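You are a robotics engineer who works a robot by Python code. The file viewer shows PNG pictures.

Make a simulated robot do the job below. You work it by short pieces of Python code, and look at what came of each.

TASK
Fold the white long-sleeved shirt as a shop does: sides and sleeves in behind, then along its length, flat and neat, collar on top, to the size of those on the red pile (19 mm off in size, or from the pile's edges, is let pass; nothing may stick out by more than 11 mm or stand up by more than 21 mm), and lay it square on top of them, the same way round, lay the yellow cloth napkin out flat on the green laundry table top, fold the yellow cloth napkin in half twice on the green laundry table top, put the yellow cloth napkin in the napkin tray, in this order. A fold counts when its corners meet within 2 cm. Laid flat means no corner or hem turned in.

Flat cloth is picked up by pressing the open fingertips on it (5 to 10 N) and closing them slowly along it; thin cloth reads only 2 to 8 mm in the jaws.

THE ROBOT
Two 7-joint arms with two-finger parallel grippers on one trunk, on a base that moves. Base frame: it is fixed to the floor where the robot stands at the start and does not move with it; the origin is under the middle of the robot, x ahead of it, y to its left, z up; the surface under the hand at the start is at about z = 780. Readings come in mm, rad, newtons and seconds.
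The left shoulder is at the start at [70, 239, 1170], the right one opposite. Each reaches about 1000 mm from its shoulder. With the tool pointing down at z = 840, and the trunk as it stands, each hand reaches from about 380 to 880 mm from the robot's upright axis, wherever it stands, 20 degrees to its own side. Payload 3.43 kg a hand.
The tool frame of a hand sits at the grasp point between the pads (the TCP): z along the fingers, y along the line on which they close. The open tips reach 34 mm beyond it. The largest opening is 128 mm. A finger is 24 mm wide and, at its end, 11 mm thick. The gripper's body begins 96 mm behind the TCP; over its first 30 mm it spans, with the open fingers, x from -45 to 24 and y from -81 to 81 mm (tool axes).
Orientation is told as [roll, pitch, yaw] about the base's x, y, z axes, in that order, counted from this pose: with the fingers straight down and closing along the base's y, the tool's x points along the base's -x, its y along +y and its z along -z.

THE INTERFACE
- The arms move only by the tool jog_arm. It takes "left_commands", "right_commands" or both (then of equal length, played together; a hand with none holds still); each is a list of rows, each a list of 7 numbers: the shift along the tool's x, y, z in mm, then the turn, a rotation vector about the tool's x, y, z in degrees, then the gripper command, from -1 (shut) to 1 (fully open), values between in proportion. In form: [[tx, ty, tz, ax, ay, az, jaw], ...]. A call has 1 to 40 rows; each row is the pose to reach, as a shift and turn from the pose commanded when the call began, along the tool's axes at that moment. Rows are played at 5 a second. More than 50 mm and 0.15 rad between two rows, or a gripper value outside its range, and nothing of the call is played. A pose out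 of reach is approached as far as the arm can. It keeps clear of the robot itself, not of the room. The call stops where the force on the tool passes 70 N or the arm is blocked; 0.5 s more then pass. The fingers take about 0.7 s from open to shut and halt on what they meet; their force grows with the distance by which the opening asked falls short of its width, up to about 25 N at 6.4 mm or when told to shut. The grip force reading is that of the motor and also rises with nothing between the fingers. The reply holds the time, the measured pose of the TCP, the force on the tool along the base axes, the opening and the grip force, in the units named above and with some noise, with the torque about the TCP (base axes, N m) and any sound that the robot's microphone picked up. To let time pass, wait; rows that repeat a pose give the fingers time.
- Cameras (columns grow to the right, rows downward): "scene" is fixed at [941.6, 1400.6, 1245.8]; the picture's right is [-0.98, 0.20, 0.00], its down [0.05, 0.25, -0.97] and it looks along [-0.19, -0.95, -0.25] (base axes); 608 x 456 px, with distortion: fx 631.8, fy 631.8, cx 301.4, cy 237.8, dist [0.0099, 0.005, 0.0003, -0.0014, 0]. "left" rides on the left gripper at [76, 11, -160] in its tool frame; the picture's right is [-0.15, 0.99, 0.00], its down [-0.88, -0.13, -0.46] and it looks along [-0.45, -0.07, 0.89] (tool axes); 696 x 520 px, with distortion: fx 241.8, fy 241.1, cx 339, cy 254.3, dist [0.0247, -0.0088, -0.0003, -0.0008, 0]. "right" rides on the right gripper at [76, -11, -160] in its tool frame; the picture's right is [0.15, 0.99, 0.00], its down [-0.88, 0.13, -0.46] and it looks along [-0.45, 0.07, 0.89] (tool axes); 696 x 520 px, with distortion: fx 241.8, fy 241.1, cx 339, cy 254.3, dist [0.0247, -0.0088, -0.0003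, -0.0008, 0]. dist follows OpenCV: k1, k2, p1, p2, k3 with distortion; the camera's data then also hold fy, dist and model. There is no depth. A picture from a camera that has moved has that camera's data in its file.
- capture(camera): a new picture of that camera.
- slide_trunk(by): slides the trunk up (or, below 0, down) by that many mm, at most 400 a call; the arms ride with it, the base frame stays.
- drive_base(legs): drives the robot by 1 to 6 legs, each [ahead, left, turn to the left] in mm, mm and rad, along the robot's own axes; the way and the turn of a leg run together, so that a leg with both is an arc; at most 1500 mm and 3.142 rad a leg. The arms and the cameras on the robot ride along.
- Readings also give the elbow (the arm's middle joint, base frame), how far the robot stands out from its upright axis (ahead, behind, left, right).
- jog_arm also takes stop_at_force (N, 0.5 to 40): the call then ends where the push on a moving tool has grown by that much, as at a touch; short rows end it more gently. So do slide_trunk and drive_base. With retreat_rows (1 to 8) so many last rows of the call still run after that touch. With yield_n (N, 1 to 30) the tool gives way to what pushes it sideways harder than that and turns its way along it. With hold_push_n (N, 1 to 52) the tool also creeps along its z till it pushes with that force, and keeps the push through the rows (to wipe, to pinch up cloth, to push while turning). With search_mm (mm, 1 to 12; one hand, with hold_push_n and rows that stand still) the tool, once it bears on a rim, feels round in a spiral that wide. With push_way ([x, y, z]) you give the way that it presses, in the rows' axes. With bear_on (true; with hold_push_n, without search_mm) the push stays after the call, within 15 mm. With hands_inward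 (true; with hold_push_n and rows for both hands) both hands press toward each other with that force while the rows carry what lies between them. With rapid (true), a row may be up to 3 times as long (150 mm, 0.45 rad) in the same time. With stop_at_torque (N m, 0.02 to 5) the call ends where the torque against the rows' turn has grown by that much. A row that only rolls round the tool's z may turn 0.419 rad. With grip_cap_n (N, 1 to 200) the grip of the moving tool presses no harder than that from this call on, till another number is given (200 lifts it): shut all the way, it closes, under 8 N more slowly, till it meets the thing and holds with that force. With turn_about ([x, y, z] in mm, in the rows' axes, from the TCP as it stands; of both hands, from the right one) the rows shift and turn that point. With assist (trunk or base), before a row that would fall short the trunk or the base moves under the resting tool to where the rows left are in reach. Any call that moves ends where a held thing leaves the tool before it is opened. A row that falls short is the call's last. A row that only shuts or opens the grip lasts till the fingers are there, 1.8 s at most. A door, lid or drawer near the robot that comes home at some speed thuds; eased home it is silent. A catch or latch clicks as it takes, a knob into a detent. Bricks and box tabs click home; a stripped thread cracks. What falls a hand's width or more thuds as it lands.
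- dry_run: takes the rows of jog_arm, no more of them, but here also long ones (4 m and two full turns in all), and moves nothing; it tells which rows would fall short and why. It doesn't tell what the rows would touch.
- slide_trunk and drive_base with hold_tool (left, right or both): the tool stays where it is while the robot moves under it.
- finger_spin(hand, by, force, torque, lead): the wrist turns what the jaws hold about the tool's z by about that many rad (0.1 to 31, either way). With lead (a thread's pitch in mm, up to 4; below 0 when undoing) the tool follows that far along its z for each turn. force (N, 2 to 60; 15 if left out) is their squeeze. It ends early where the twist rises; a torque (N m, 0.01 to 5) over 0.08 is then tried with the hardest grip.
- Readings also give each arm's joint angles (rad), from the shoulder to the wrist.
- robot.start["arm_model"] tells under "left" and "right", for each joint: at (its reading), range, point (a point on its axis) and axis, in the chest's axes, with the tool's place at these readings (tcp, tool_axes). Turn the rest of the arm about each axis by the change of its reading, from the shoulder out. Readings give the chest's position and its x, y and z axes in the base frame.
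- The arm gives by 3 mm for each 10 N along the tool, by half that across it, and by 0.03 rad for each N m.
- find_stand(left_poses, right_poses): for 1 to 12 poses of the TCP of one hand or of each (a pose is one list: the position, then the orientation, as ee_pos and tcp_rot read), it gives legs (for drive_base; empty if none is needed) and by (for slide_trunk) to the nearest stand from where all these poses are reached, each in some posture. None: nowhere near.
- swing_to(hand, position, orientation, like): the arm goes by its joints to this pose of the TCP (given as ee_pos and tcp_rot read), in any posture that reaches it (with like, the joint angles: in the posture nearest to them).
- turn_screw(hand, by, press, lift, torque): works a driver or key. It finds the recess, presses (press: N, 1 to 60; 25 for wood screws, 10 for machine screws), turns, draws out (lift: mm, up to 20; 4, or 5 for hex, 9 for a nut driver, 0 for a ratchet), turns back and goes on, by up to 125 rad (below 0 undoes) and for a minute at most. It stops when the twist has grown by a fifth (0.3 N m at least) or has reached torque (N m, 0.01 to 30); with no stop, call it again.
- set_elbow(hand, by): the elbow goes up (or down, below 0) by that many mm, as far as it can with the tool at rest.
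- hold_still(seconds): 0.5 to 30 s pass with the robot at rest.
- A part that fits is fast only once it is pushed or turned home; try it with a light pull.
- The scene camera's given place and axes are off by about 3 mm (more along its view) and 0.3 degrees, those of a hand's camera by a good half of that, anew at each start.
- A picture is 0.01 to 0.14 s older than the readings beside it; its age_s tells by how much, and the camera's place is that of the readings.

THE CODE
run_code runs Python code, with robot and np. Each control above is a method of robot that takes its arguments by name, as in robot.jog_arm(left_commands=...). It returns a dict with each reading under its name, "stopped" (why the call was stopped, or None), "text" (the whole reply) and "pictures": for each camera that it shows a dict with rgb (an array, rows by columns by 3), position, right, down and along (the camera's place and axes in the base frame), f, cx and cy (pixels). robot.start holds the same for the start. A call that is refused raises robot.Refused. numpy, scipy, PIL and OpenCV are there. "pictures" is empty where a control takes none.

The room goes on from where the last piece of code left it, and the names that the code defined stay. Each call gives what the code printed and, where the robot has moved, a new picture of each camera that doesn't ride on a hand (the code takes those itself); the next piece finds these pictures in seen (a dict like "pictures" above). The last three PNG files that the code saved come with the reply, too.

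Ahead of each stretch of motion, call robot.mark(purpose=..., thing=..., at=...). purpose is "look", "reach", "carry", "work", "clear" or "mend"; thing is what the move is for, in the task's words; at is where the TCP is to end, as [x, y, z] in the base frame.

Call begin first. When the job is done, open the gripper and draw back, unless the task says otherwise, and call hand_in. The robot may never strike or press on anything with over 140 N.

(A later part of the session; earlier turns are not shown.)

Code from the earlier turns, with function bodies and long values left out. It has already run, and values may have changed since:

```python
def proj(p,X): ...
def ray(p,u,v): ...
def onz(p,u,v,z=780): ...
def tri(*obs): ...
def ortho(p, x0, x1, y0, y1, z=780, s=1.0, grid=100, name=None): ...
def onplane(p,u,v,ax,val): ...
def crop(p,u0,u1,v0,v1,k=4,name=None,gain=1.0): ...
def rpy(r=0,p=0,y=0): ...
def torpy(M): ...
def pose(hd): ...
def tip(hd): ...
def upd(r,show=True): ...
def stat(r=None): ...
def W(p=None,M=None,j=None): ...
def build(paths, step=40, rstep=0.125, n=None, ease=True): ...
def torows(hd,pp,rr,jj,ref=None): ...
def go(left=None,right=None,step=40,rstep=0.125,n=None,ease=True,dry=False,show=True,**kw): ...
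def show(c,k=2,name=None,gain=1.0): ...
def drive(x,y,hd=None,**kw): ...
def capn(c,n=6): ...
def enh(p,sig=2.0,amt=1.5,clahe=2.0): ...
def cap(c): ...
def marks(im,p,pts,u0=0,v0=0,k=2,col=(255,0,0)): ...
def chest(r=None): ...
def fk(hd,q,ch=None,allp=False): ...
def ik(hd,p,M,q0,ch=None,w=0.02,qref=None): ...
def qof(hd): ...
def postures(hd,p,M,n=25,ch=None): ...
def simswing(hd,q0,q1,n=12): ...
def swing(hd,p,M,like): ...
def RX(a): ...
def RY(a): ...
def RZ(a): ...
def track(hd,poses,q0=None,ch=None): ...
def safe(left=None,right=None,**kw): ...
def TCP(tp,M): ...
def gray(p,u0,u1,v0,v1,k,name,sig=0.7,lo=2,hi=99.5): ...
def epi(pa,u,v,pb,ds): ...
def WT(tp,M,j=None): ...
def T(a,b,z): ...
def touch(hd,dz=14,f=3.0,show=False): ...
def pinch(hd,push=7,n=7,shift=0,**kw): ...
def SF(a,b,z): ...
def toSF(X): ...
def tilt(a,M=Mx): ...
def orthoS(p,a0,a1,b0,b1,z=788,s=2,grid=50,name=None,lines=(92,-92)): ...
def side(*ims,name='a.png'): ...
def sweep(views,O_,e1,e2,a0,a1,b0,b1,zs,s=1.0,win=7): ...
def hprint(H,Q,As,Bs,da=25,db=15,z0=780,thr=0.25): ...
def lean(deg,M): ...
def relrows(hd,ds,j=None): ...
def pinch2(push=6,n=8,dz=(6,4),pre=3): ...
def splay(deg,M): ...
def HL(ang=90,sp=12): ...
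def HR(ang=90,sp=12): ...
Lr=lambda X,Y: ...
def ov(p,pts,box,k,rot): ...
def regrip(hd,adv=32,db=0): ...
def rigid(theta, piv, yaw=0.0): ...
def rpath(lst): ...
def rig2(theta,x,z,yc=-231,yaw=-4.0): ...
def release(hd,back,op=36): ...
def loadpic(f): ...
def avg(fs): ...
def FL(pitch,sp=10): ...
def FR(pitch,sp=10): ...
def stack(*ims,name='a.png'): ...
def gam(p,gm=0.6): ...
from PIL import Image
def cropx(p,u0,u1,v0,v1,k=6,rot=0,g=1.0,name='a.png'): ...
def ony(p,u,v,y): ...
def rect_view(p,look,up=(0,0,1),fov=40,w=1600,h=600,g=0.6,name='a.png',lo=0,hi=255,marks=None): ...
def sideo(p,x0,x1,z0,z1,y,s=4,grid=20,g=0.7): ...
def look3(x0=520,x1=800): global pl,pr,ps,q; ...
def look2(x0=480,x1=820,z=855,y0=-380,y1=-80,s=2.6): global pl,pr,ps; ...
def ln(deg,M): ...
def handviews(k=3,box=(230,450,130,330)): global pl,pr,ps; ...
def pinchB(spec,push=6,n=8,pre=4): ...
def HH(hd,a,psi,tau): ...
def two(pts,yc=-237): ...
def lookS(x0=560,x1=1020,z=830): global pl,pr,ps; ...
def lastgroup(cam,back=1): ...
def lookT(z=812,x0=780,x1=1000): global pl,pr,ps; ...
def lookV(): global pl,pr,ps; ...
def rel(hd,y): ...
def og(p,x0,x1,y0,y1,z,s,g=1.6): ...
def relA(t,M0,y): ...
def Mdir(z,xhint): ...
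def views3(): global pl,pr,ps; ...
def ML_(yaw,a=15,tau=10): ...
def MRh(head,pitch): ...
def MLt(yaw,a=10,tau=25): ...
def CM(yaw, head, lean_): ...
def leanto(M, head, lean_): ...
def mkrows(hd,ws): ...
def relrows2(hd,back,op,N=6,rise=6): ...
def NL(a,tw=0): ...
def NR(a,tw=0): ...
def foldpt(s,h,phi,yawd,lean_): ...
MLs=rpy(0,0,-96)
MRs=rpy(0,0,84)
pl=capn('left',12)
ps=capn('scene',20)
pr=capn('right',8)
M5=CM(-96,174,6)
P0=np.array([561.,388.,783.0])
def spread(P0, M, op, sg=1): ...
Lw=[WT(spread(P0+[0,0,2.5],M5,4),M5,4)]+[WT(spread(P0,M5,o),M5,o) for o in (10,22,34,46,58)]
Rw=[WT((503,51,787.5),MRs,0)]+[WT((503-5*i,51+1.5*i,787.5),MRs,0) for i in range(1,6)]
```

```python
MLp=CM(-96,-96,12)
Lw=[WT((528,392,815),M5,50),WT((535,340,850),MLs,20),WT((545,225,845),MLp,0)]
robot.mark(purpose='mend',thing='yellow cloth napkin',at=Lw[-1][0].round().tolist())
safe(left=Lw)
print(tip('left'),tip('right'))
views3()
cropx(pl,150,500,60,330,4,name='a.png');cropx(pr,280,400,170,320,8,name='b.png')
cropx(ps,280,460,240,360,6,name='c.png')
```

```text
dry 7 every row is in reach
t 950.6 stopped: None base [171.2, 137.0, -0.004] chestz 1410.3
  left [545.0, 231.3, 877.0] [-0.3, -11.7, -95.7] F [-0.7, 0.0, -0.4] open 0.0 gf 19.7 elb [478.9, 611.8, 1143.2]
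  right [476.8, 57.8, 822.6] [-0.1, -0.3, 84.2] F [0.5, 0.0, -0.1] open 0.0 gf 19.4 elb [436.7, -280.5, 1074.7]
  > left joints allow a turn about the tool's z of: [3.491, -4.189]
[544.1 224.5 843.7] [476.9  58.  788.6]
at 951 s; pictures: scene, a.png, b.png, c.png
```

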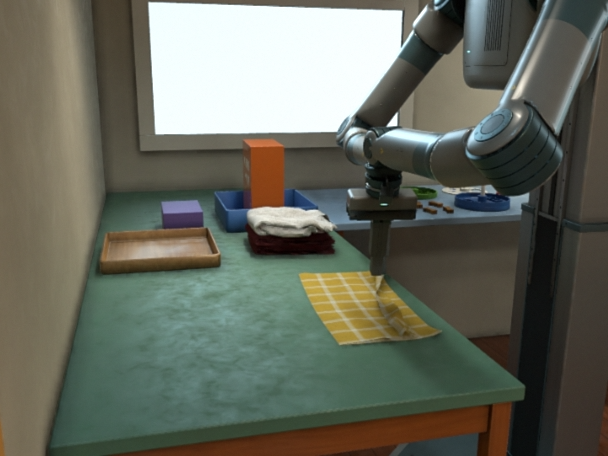

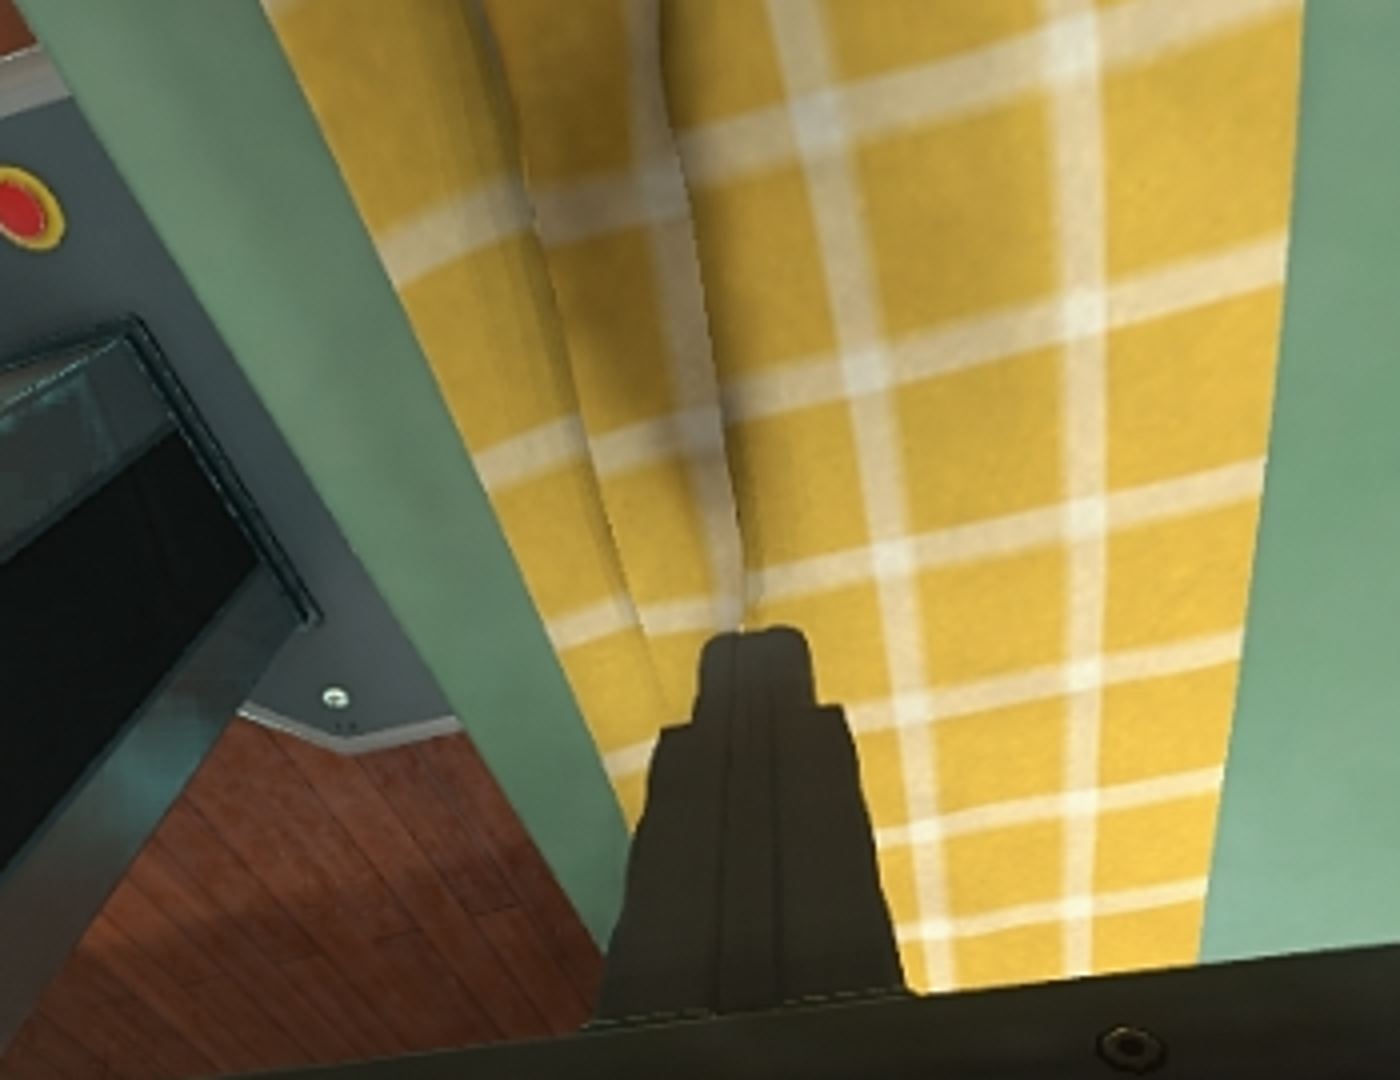

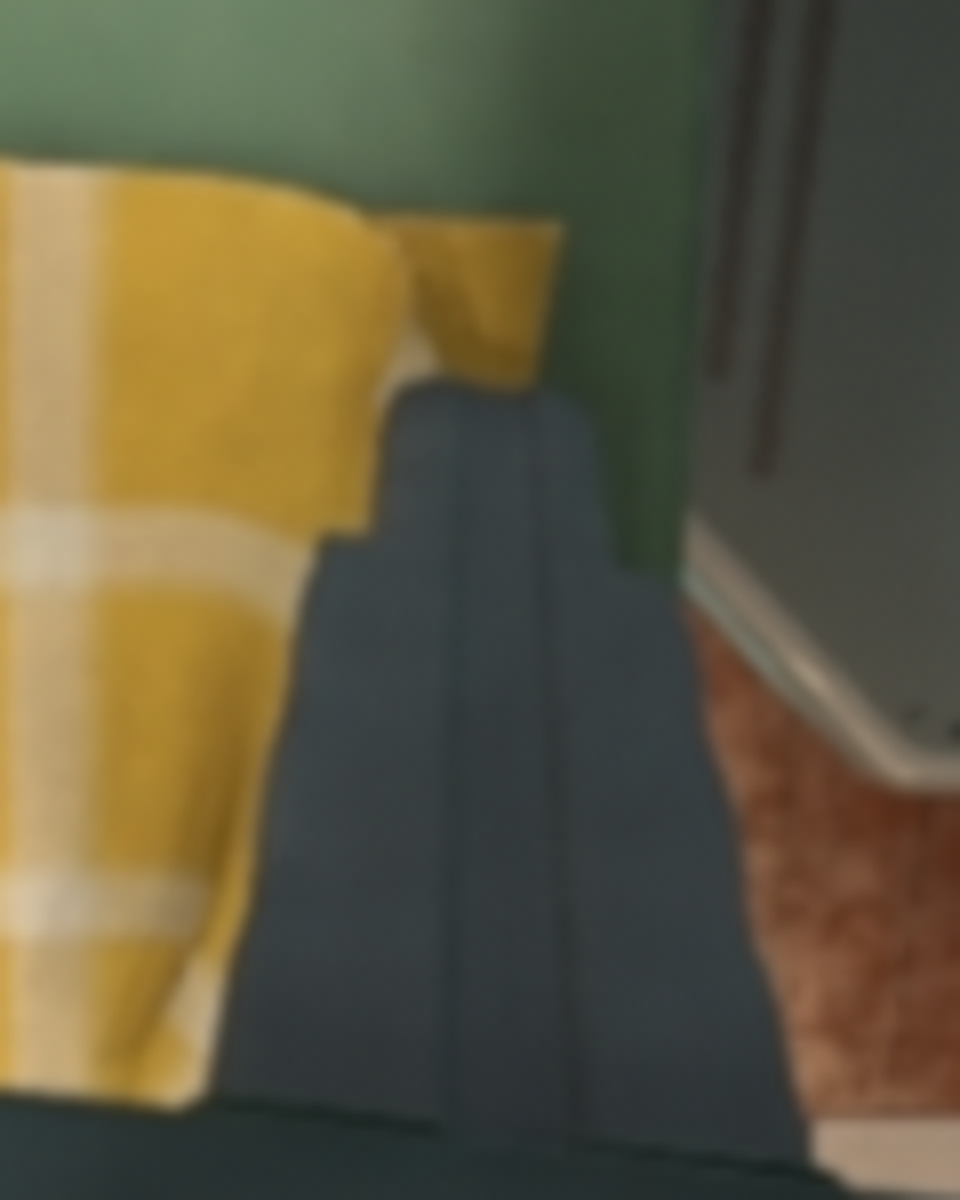

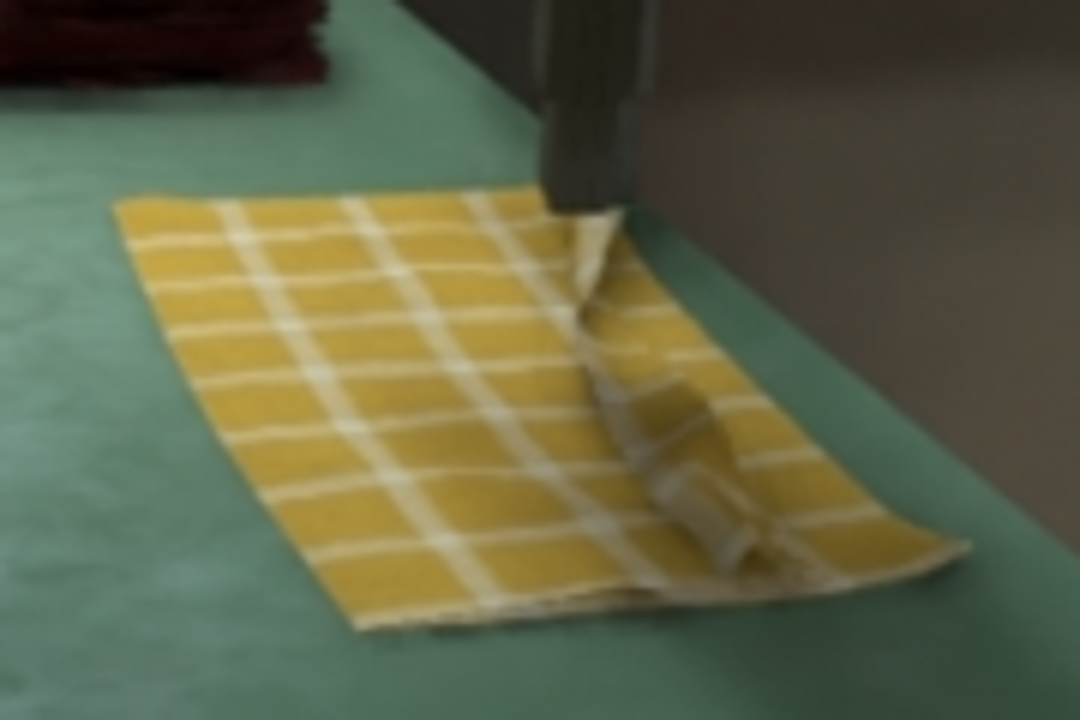

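```python
og(pl,430,720,-10,440,788,2.6,1.0).save('a.png')
og(pr,430,600,-10,220,788,4,1.0).save('b.png')
cropx(ps,355,420,260,345,12,name='c.png')
```

```text
at 951 s; pictures: a.png, b.png, c.png
```

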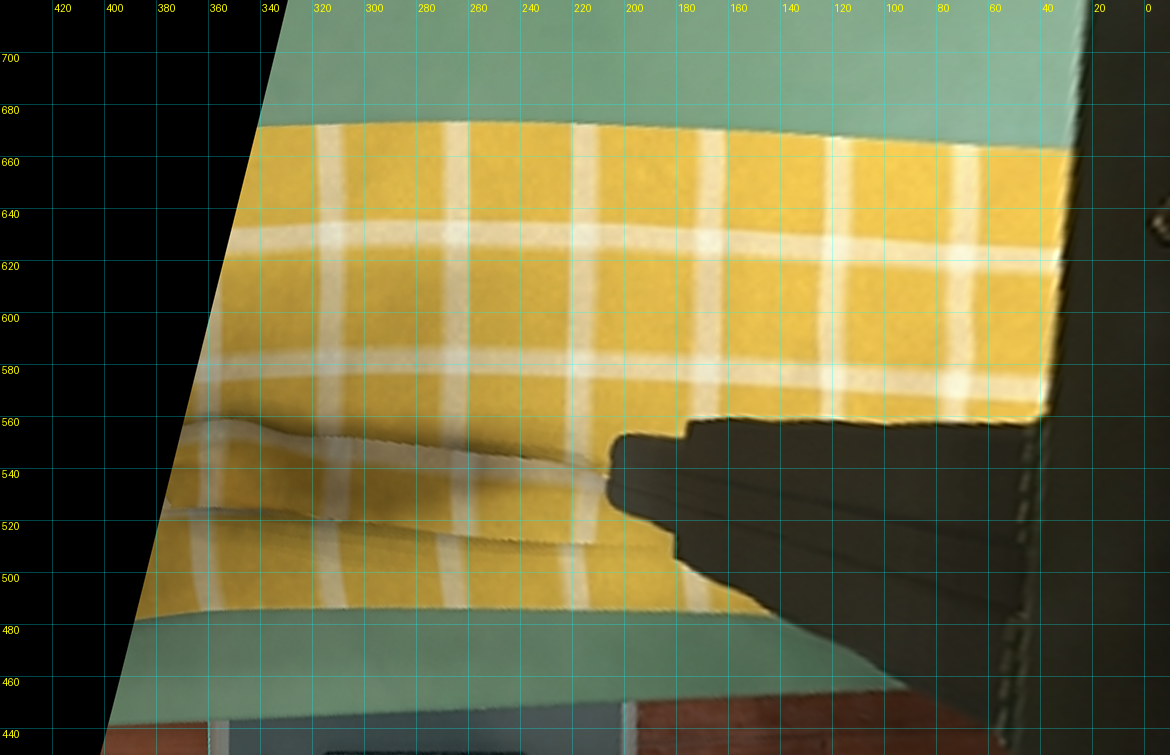

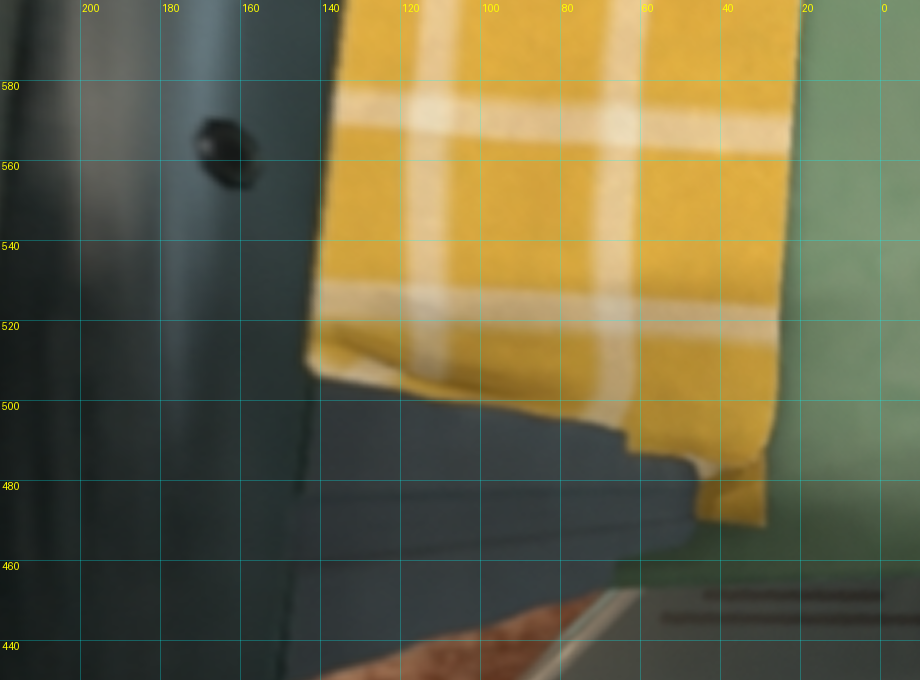

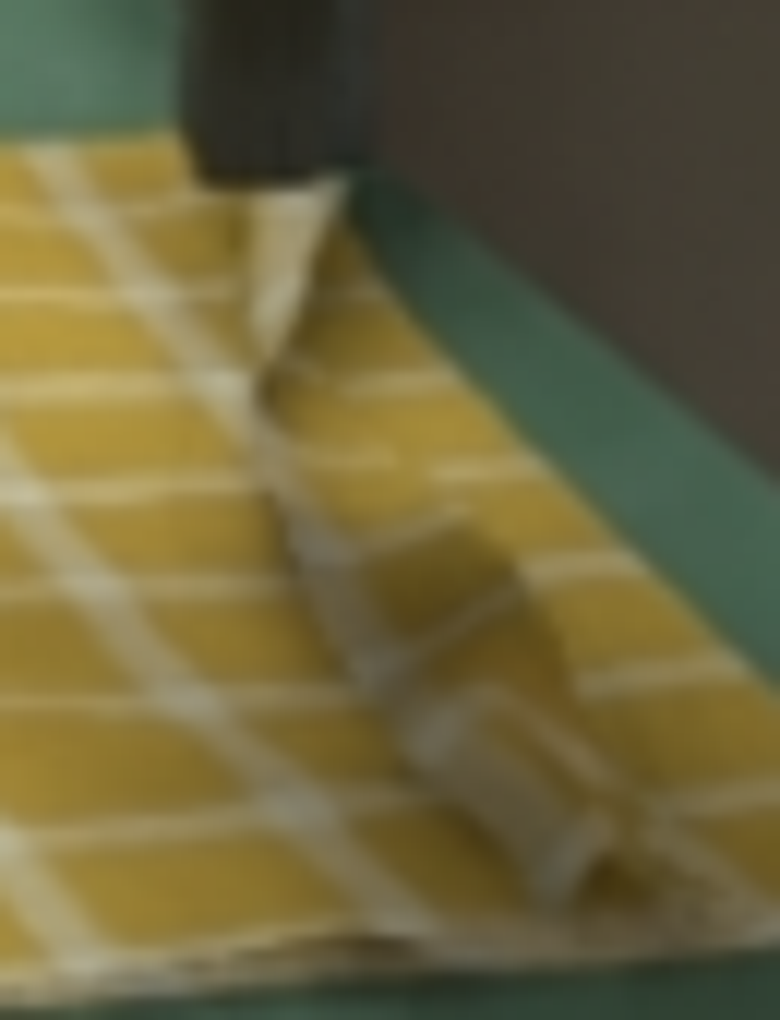

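```python
MRh_=CM(84,84,28); MLp=CM(-96,135,9)
Rw=[WT((476,57,803),CM(84,84,6),0),WT((505,48,812),CM(84,84,20),0),WT((520,44,800),MRh_,0),WT((520,44,791),MRh_,0)]
Lw=[WT((540,205,840),CM(-96,-96,8),0),WT((530,165,832),MLs,0),WT((521,122,818),MLp,0),WT((519,116,806),MLp,0)]
robot.mark(purpose='mend',thing='yellow cloth napkin',at=Lw[-1][0].round().tolist())
safe(left=Lw,right=Rw)
print(tip('left'),tip('right'))
views3()
cropx(pl,150,500,0,330,3,name='a.png');cropx(pr,230,450,130,320,6,name='b.png')
cropx(ps,280,460,240,360,6,name='c.png')
```

```text
dry 6 every row is in reach
t 952.4 stopped: None base [171.2, 137.0, -0.004] chestz 1409.2
  left [519.5, 113.1, 840.6] [-7.1, 5.6, -96.4] F [0.2, -1.1, 0.0] open 0.0 gf 19.0 elb [528.0, 427.7, 1091.8]
  right [518.6, 27.8, 821.5] [-0.2, -28.0, 84.1] F [0.6, 0.6, 0.6] open 0.0 gf 18.7 elb [386.4, -388.2, 1124.3]
  > left joints allow a turn about the tool's z of: [3.316, -3.491]
  > right joints allow a turn about the tool's z of: [4.363, -4.014]
[515.7 116.8 807. ] [520.4  43.7 791.5]
at 952 s; pictures: scene, a.png, b.png, c.png
```

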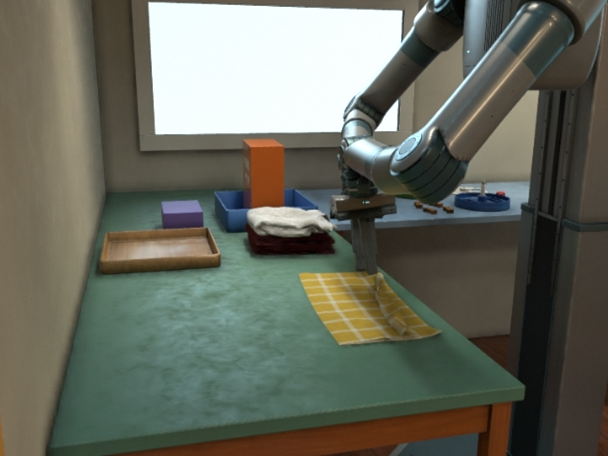

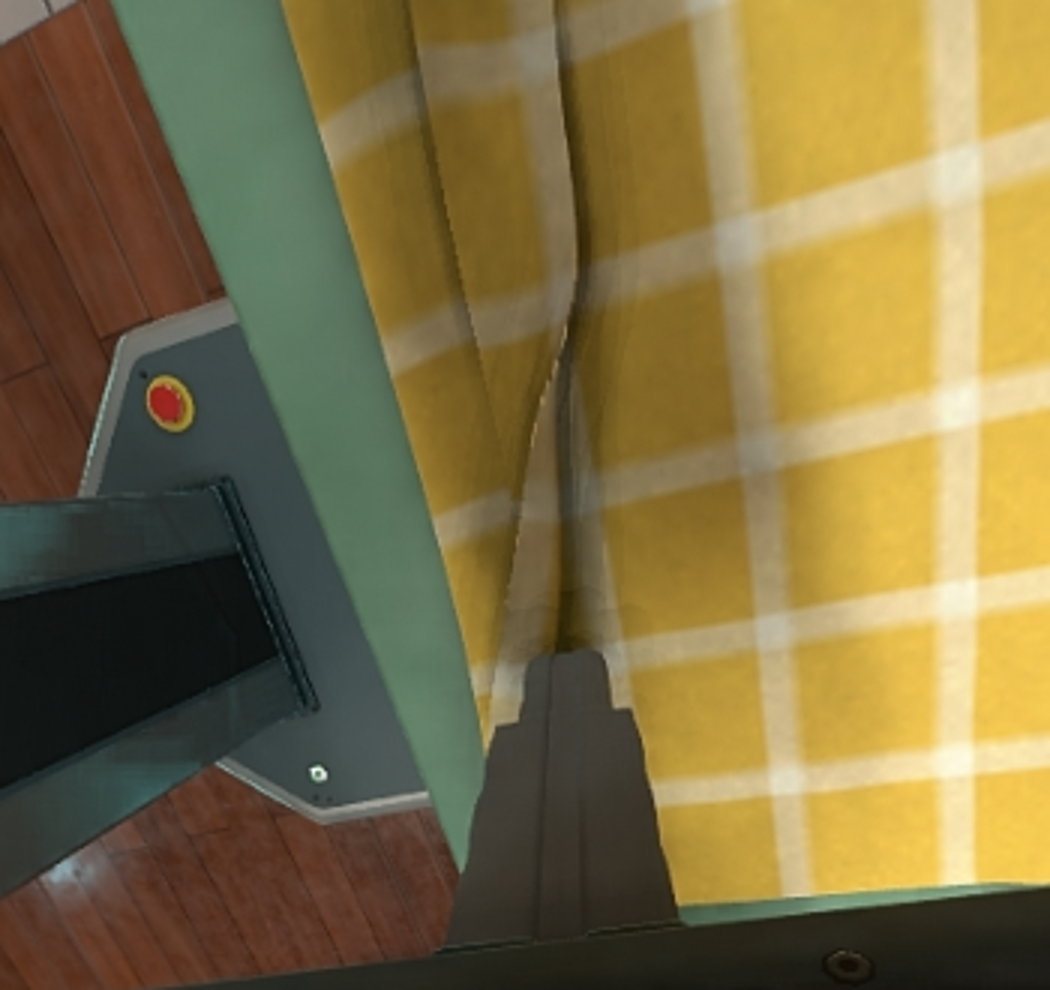

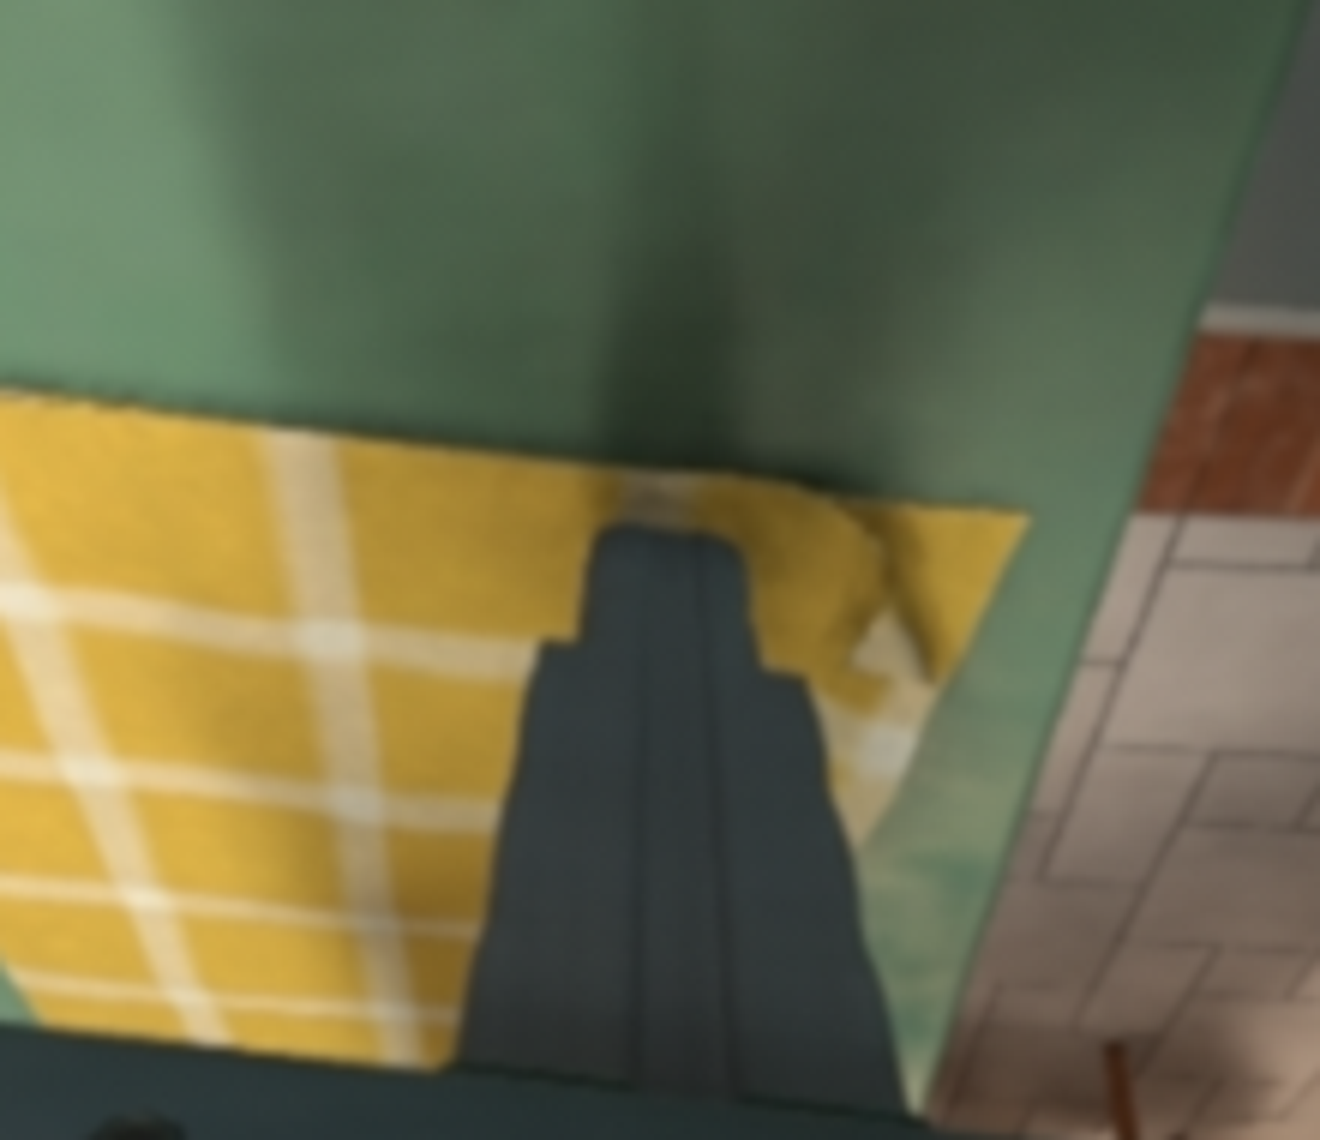

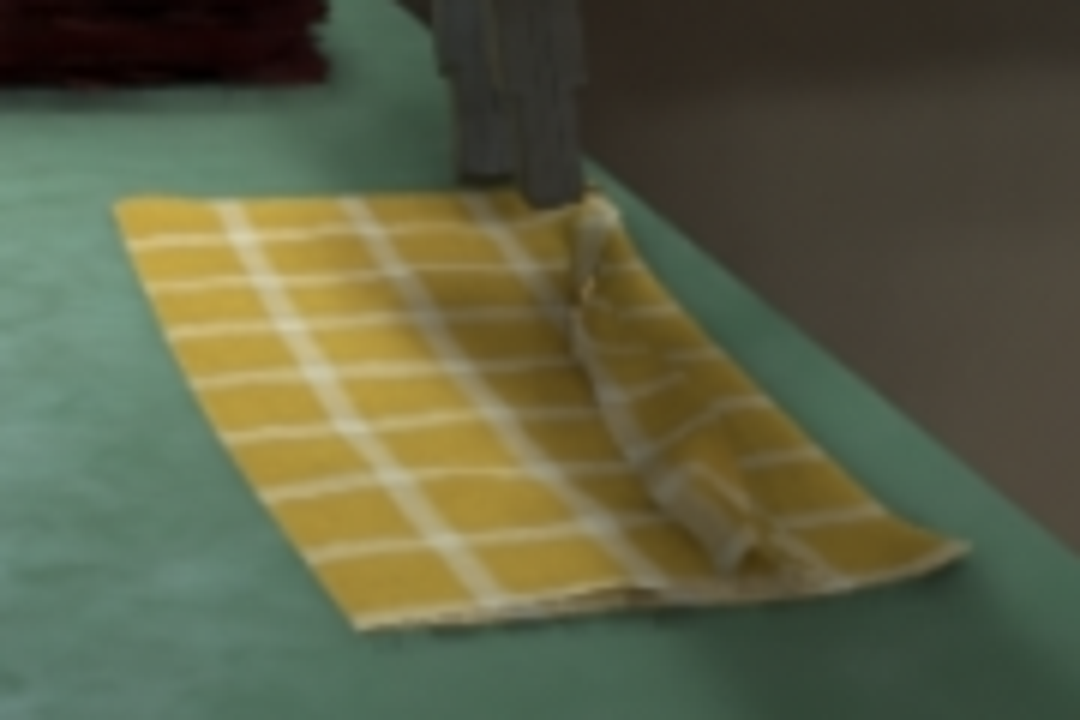

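```python
robot.mark(purpose='mend',thing='yellow cloth napkin',at=(pose('right')[0]+[0,0,-6]).round().tolist())
r=upd(robot.jog_arm(right_commands=relrows('right',[[0,0,-2],[0,0,-4],[0,0,-5.5],[0,0,-7],[0,0,-8]]),stop_at_force=3))
print(tip('right'))
Lw=[WT((517,120,793),MLp,0),WT((513,135,787.5),MLp,0),WT((512,165,787),MLp,0),WT((516,215,787),MLp,0),WT((520,250,787),MLp,0)]
robot.mark(purpose='mend',thing='yellow cloth napkin',at=Lw[-1][0].round().tolist())
safe(left=Lw,step=14)
print(tip('left'),tip('right'))
views3()
cropx(pl,150,500,0,330,3,name='a.png');cropx(pr,230,450,130,320,6,name='b.png')
cropx(ps,280,460,240,360,6,name='c.png')
```

```text
t 953.7 stopped: stopped in row 4 (right hand): the force on the tool changed by as much as was asked; the commanded pose now lies on the row's line, as far along as the tool got base [171.2, 137.0, -0.004] chestz 1409.7
  left [520.5, 111.9, 840.4] [-7.1, 5.5, -96.4] F [0.8, 0.1, 0.2] open 0.0 gf 19.5 elb [528.0, 427.7, 1091.8]
  right [518.4, 27.6, 817.4] [-0.2, -28.0, 84.1] F [-0.2, -0.1, 0.9] open 0.0 gf 19.8 elb [389.6, -383.6, 1122.9]
  > right joints allow a turn about the tool's z of: [4.363, -4.014]
  > stopped in row 4 (right hand): the force on the tool changed by as much as was asked; the commanded pose now lies on the row's line, as far along as the tool got
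[520.2  43.5 787.4]
dry 12 every row is in reach
t 956.4 stopped: None base [171.2, 137.0, -0.004] chestz 1410.4
  left [523.3, 245.5, 822.6] [-6.9, 5.4, -96.4] F [0.5, 1.2, -0.1] open 0.0 gf 19.8 elb [495.9, 552.3, 1112.9]
  right [518.4, 28.1, 817.5] [-0.2, -28.0, 84.1] F [-0.9, -0.2, 1.1] open 0.0 gf 19.3 elb [389.6, -383.6, 1122.9]
  > left joints allow a turn about the tool's z of: [3.316, -3.84]
[519.6 249.1 789. ] [520.2  43.9 787.5]
at 956 s; pictures: scene, a.png, b.png, c.png
```

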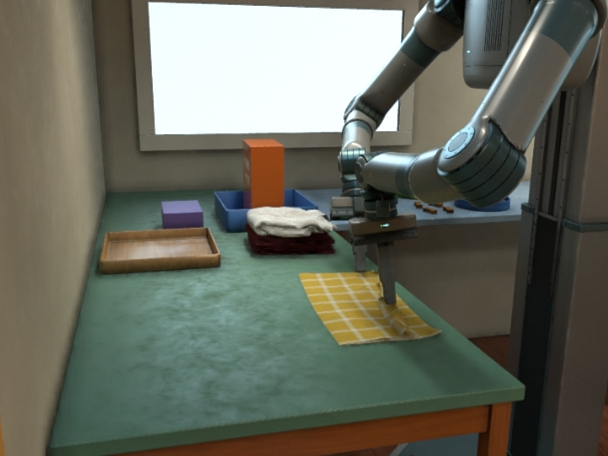

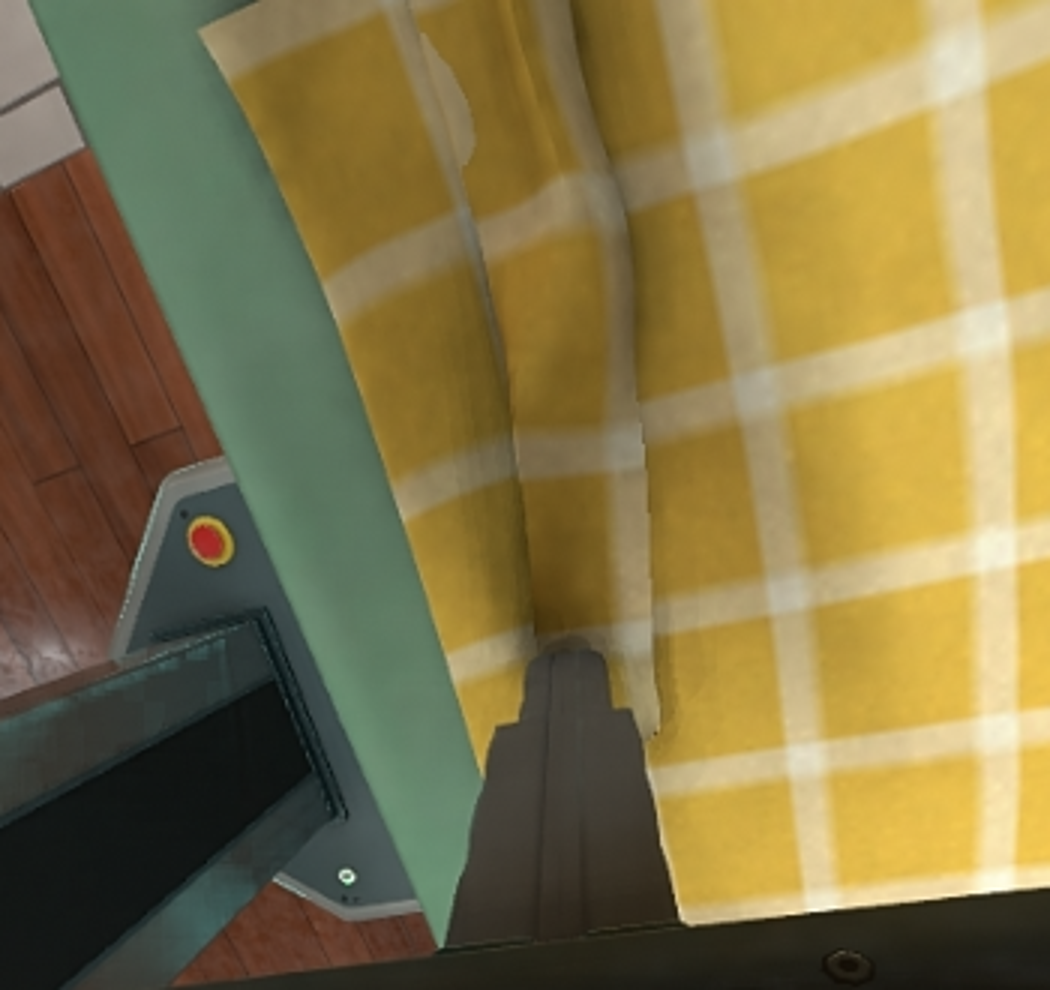

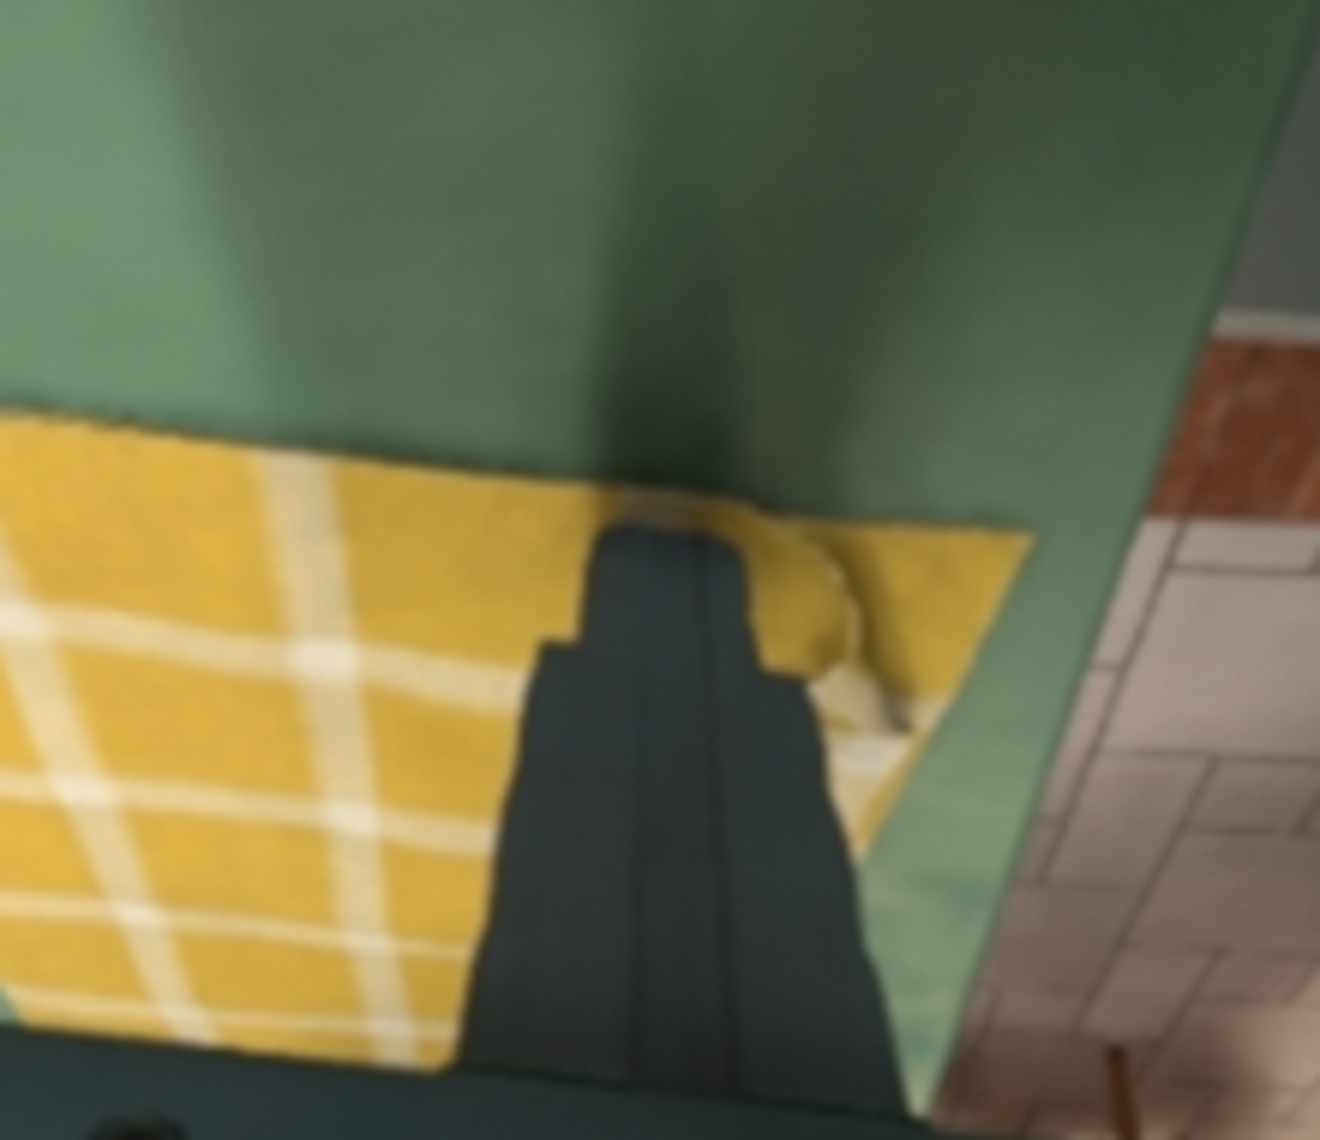

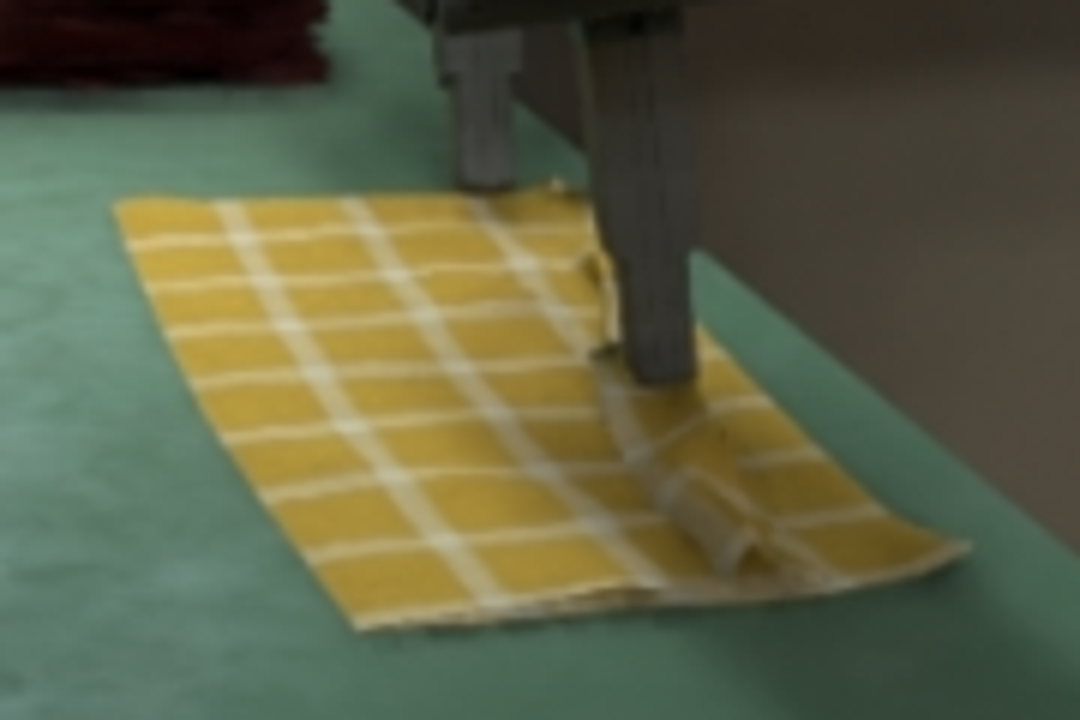

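```python
pr=capn('right',16); ps=capn('scene',24)
cropx(pr,335,415,200,290,12,name='a.png',g=1.0)
cropx(ps,345,395,255,305,18,name='b.png')
og(pr,440,560,0,120,786,8,1.0).save('c.png')
```

```text
at 956 s; pictures: a.png, b.png, c.png
```

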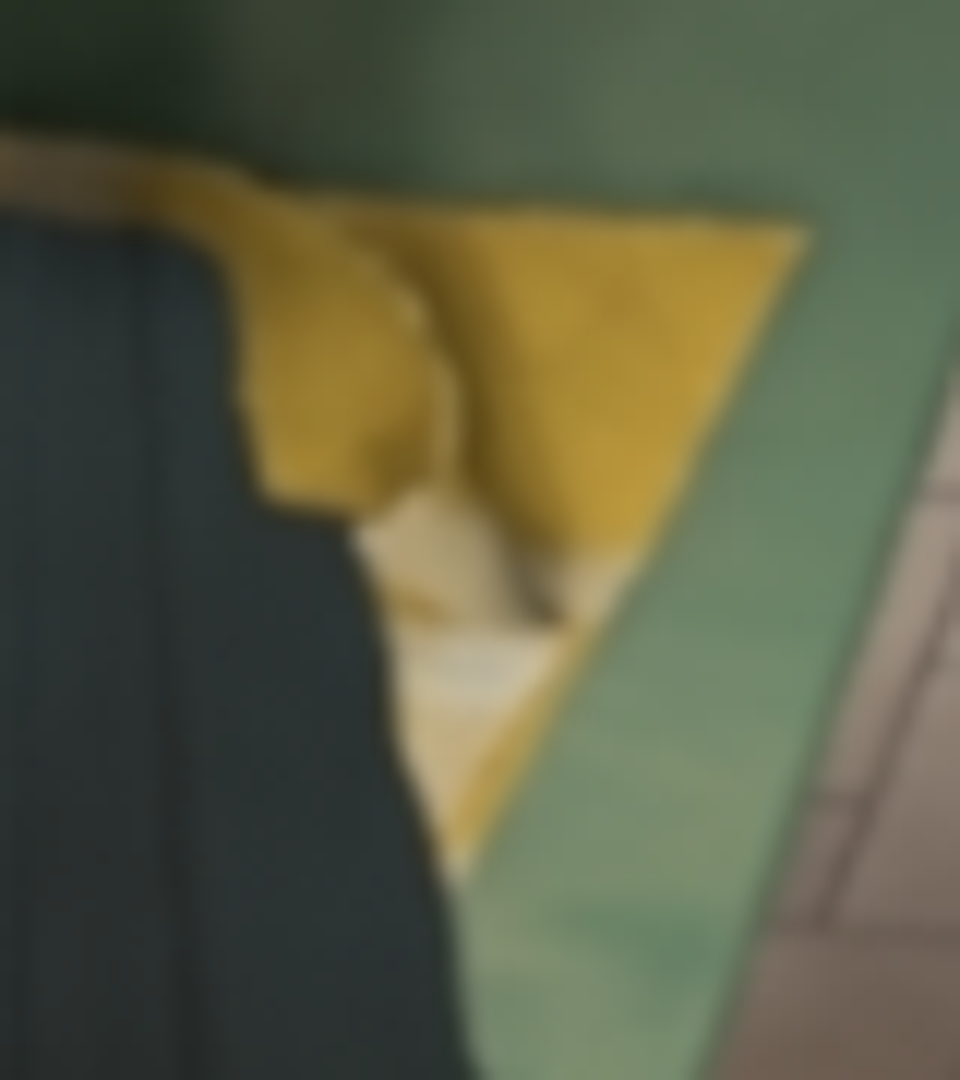

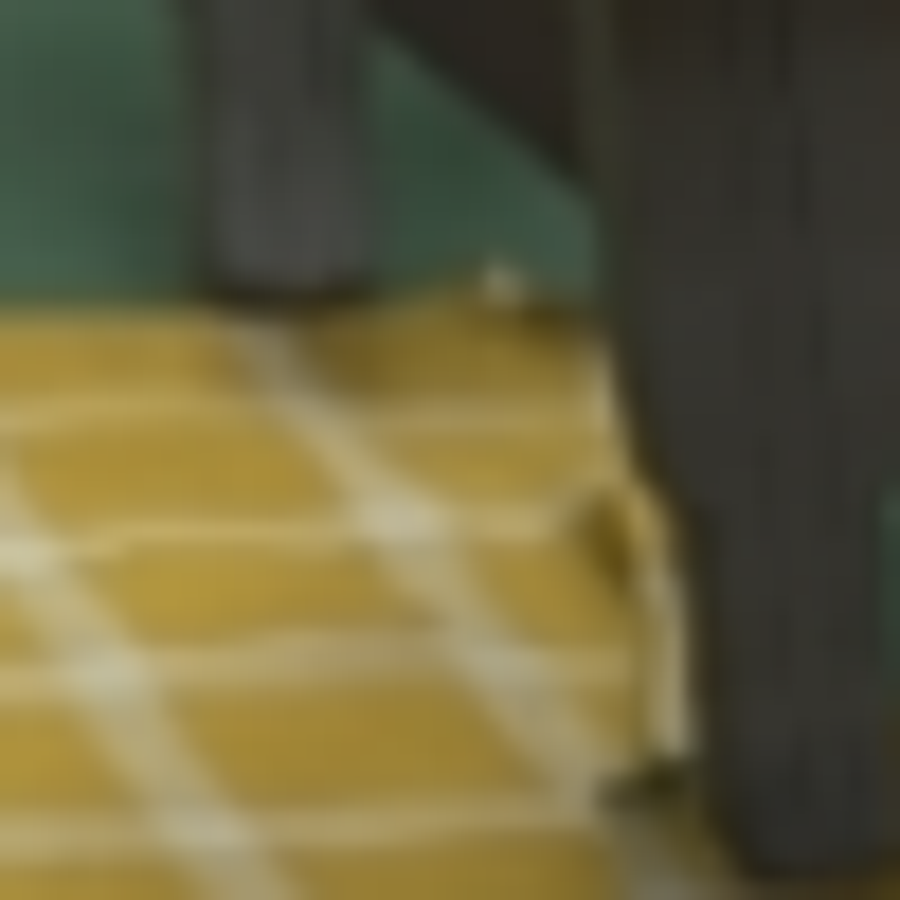

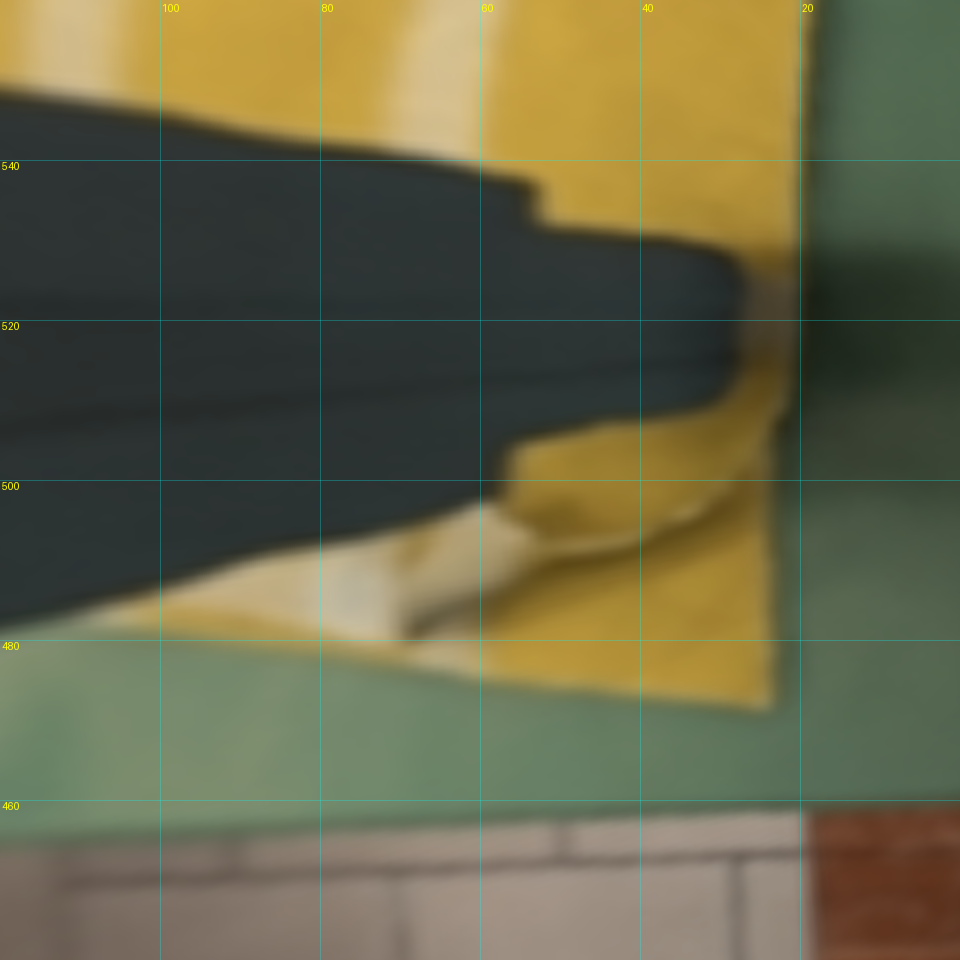

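```python
MRc=rpy(0,0,117); MLs=CM(-96,174,0.8)
Lw=[WT((521,251,808),MLp,0),WT((545,310,826),CM(-96,150,4),0),WT((573,386,822),MLs,0),WT((575,388,808),MLs,0)]
Rw=[WT((521,44,804),CM(88,84,24),6),WT((512,45,824),CM(102,84,11),20),WT((494,45,822),MRc,32),WT((492,45,812),MRc,32)]
robot.mark(purpose='mend',thing='yellow cloth napkin',at=Lw[-1][0].round().tolist())
safe(left=Lw,right=Rw)
print(tip('left'),tip('right'))
pr_old=pr
views3()
cropx(pl,220,420,150,330,6,name='a.png');cropx(pr,260,420,170,320,7,name='b.png')
cropx(ps,280,460,240,360,6,name='c.png')
```

```text
dry 8 every row is in reach
t 959.2 stopped: None base [171.2, 137.0, -0.004] chestz 1410.9
  left [574.4, 388.1, 840.0] [-0.9, 0.2, -96.1] F [0.4, -0.2, 0.4] open 0.0 gf 19.6 elb [450.4, 679.9, 1187.1]
  right [493.5, 47.4, 845.8] [0.2, -0.3, 117.0] F [0.7, 0.2, 0.5] open 31.4 gf 0.0 elb [488.2, -291.5, 1116.6]
  > left joints allow a turn about the tool's z of: [3.142, -4.887]
  > right joints allow a turn about the tool's z of: [4.538, -3.316]
[573.9 388.3 806. ] [493.3  47.5 811.8]
at 959 s; pictures: scene, a.png, b.png, c.png
```

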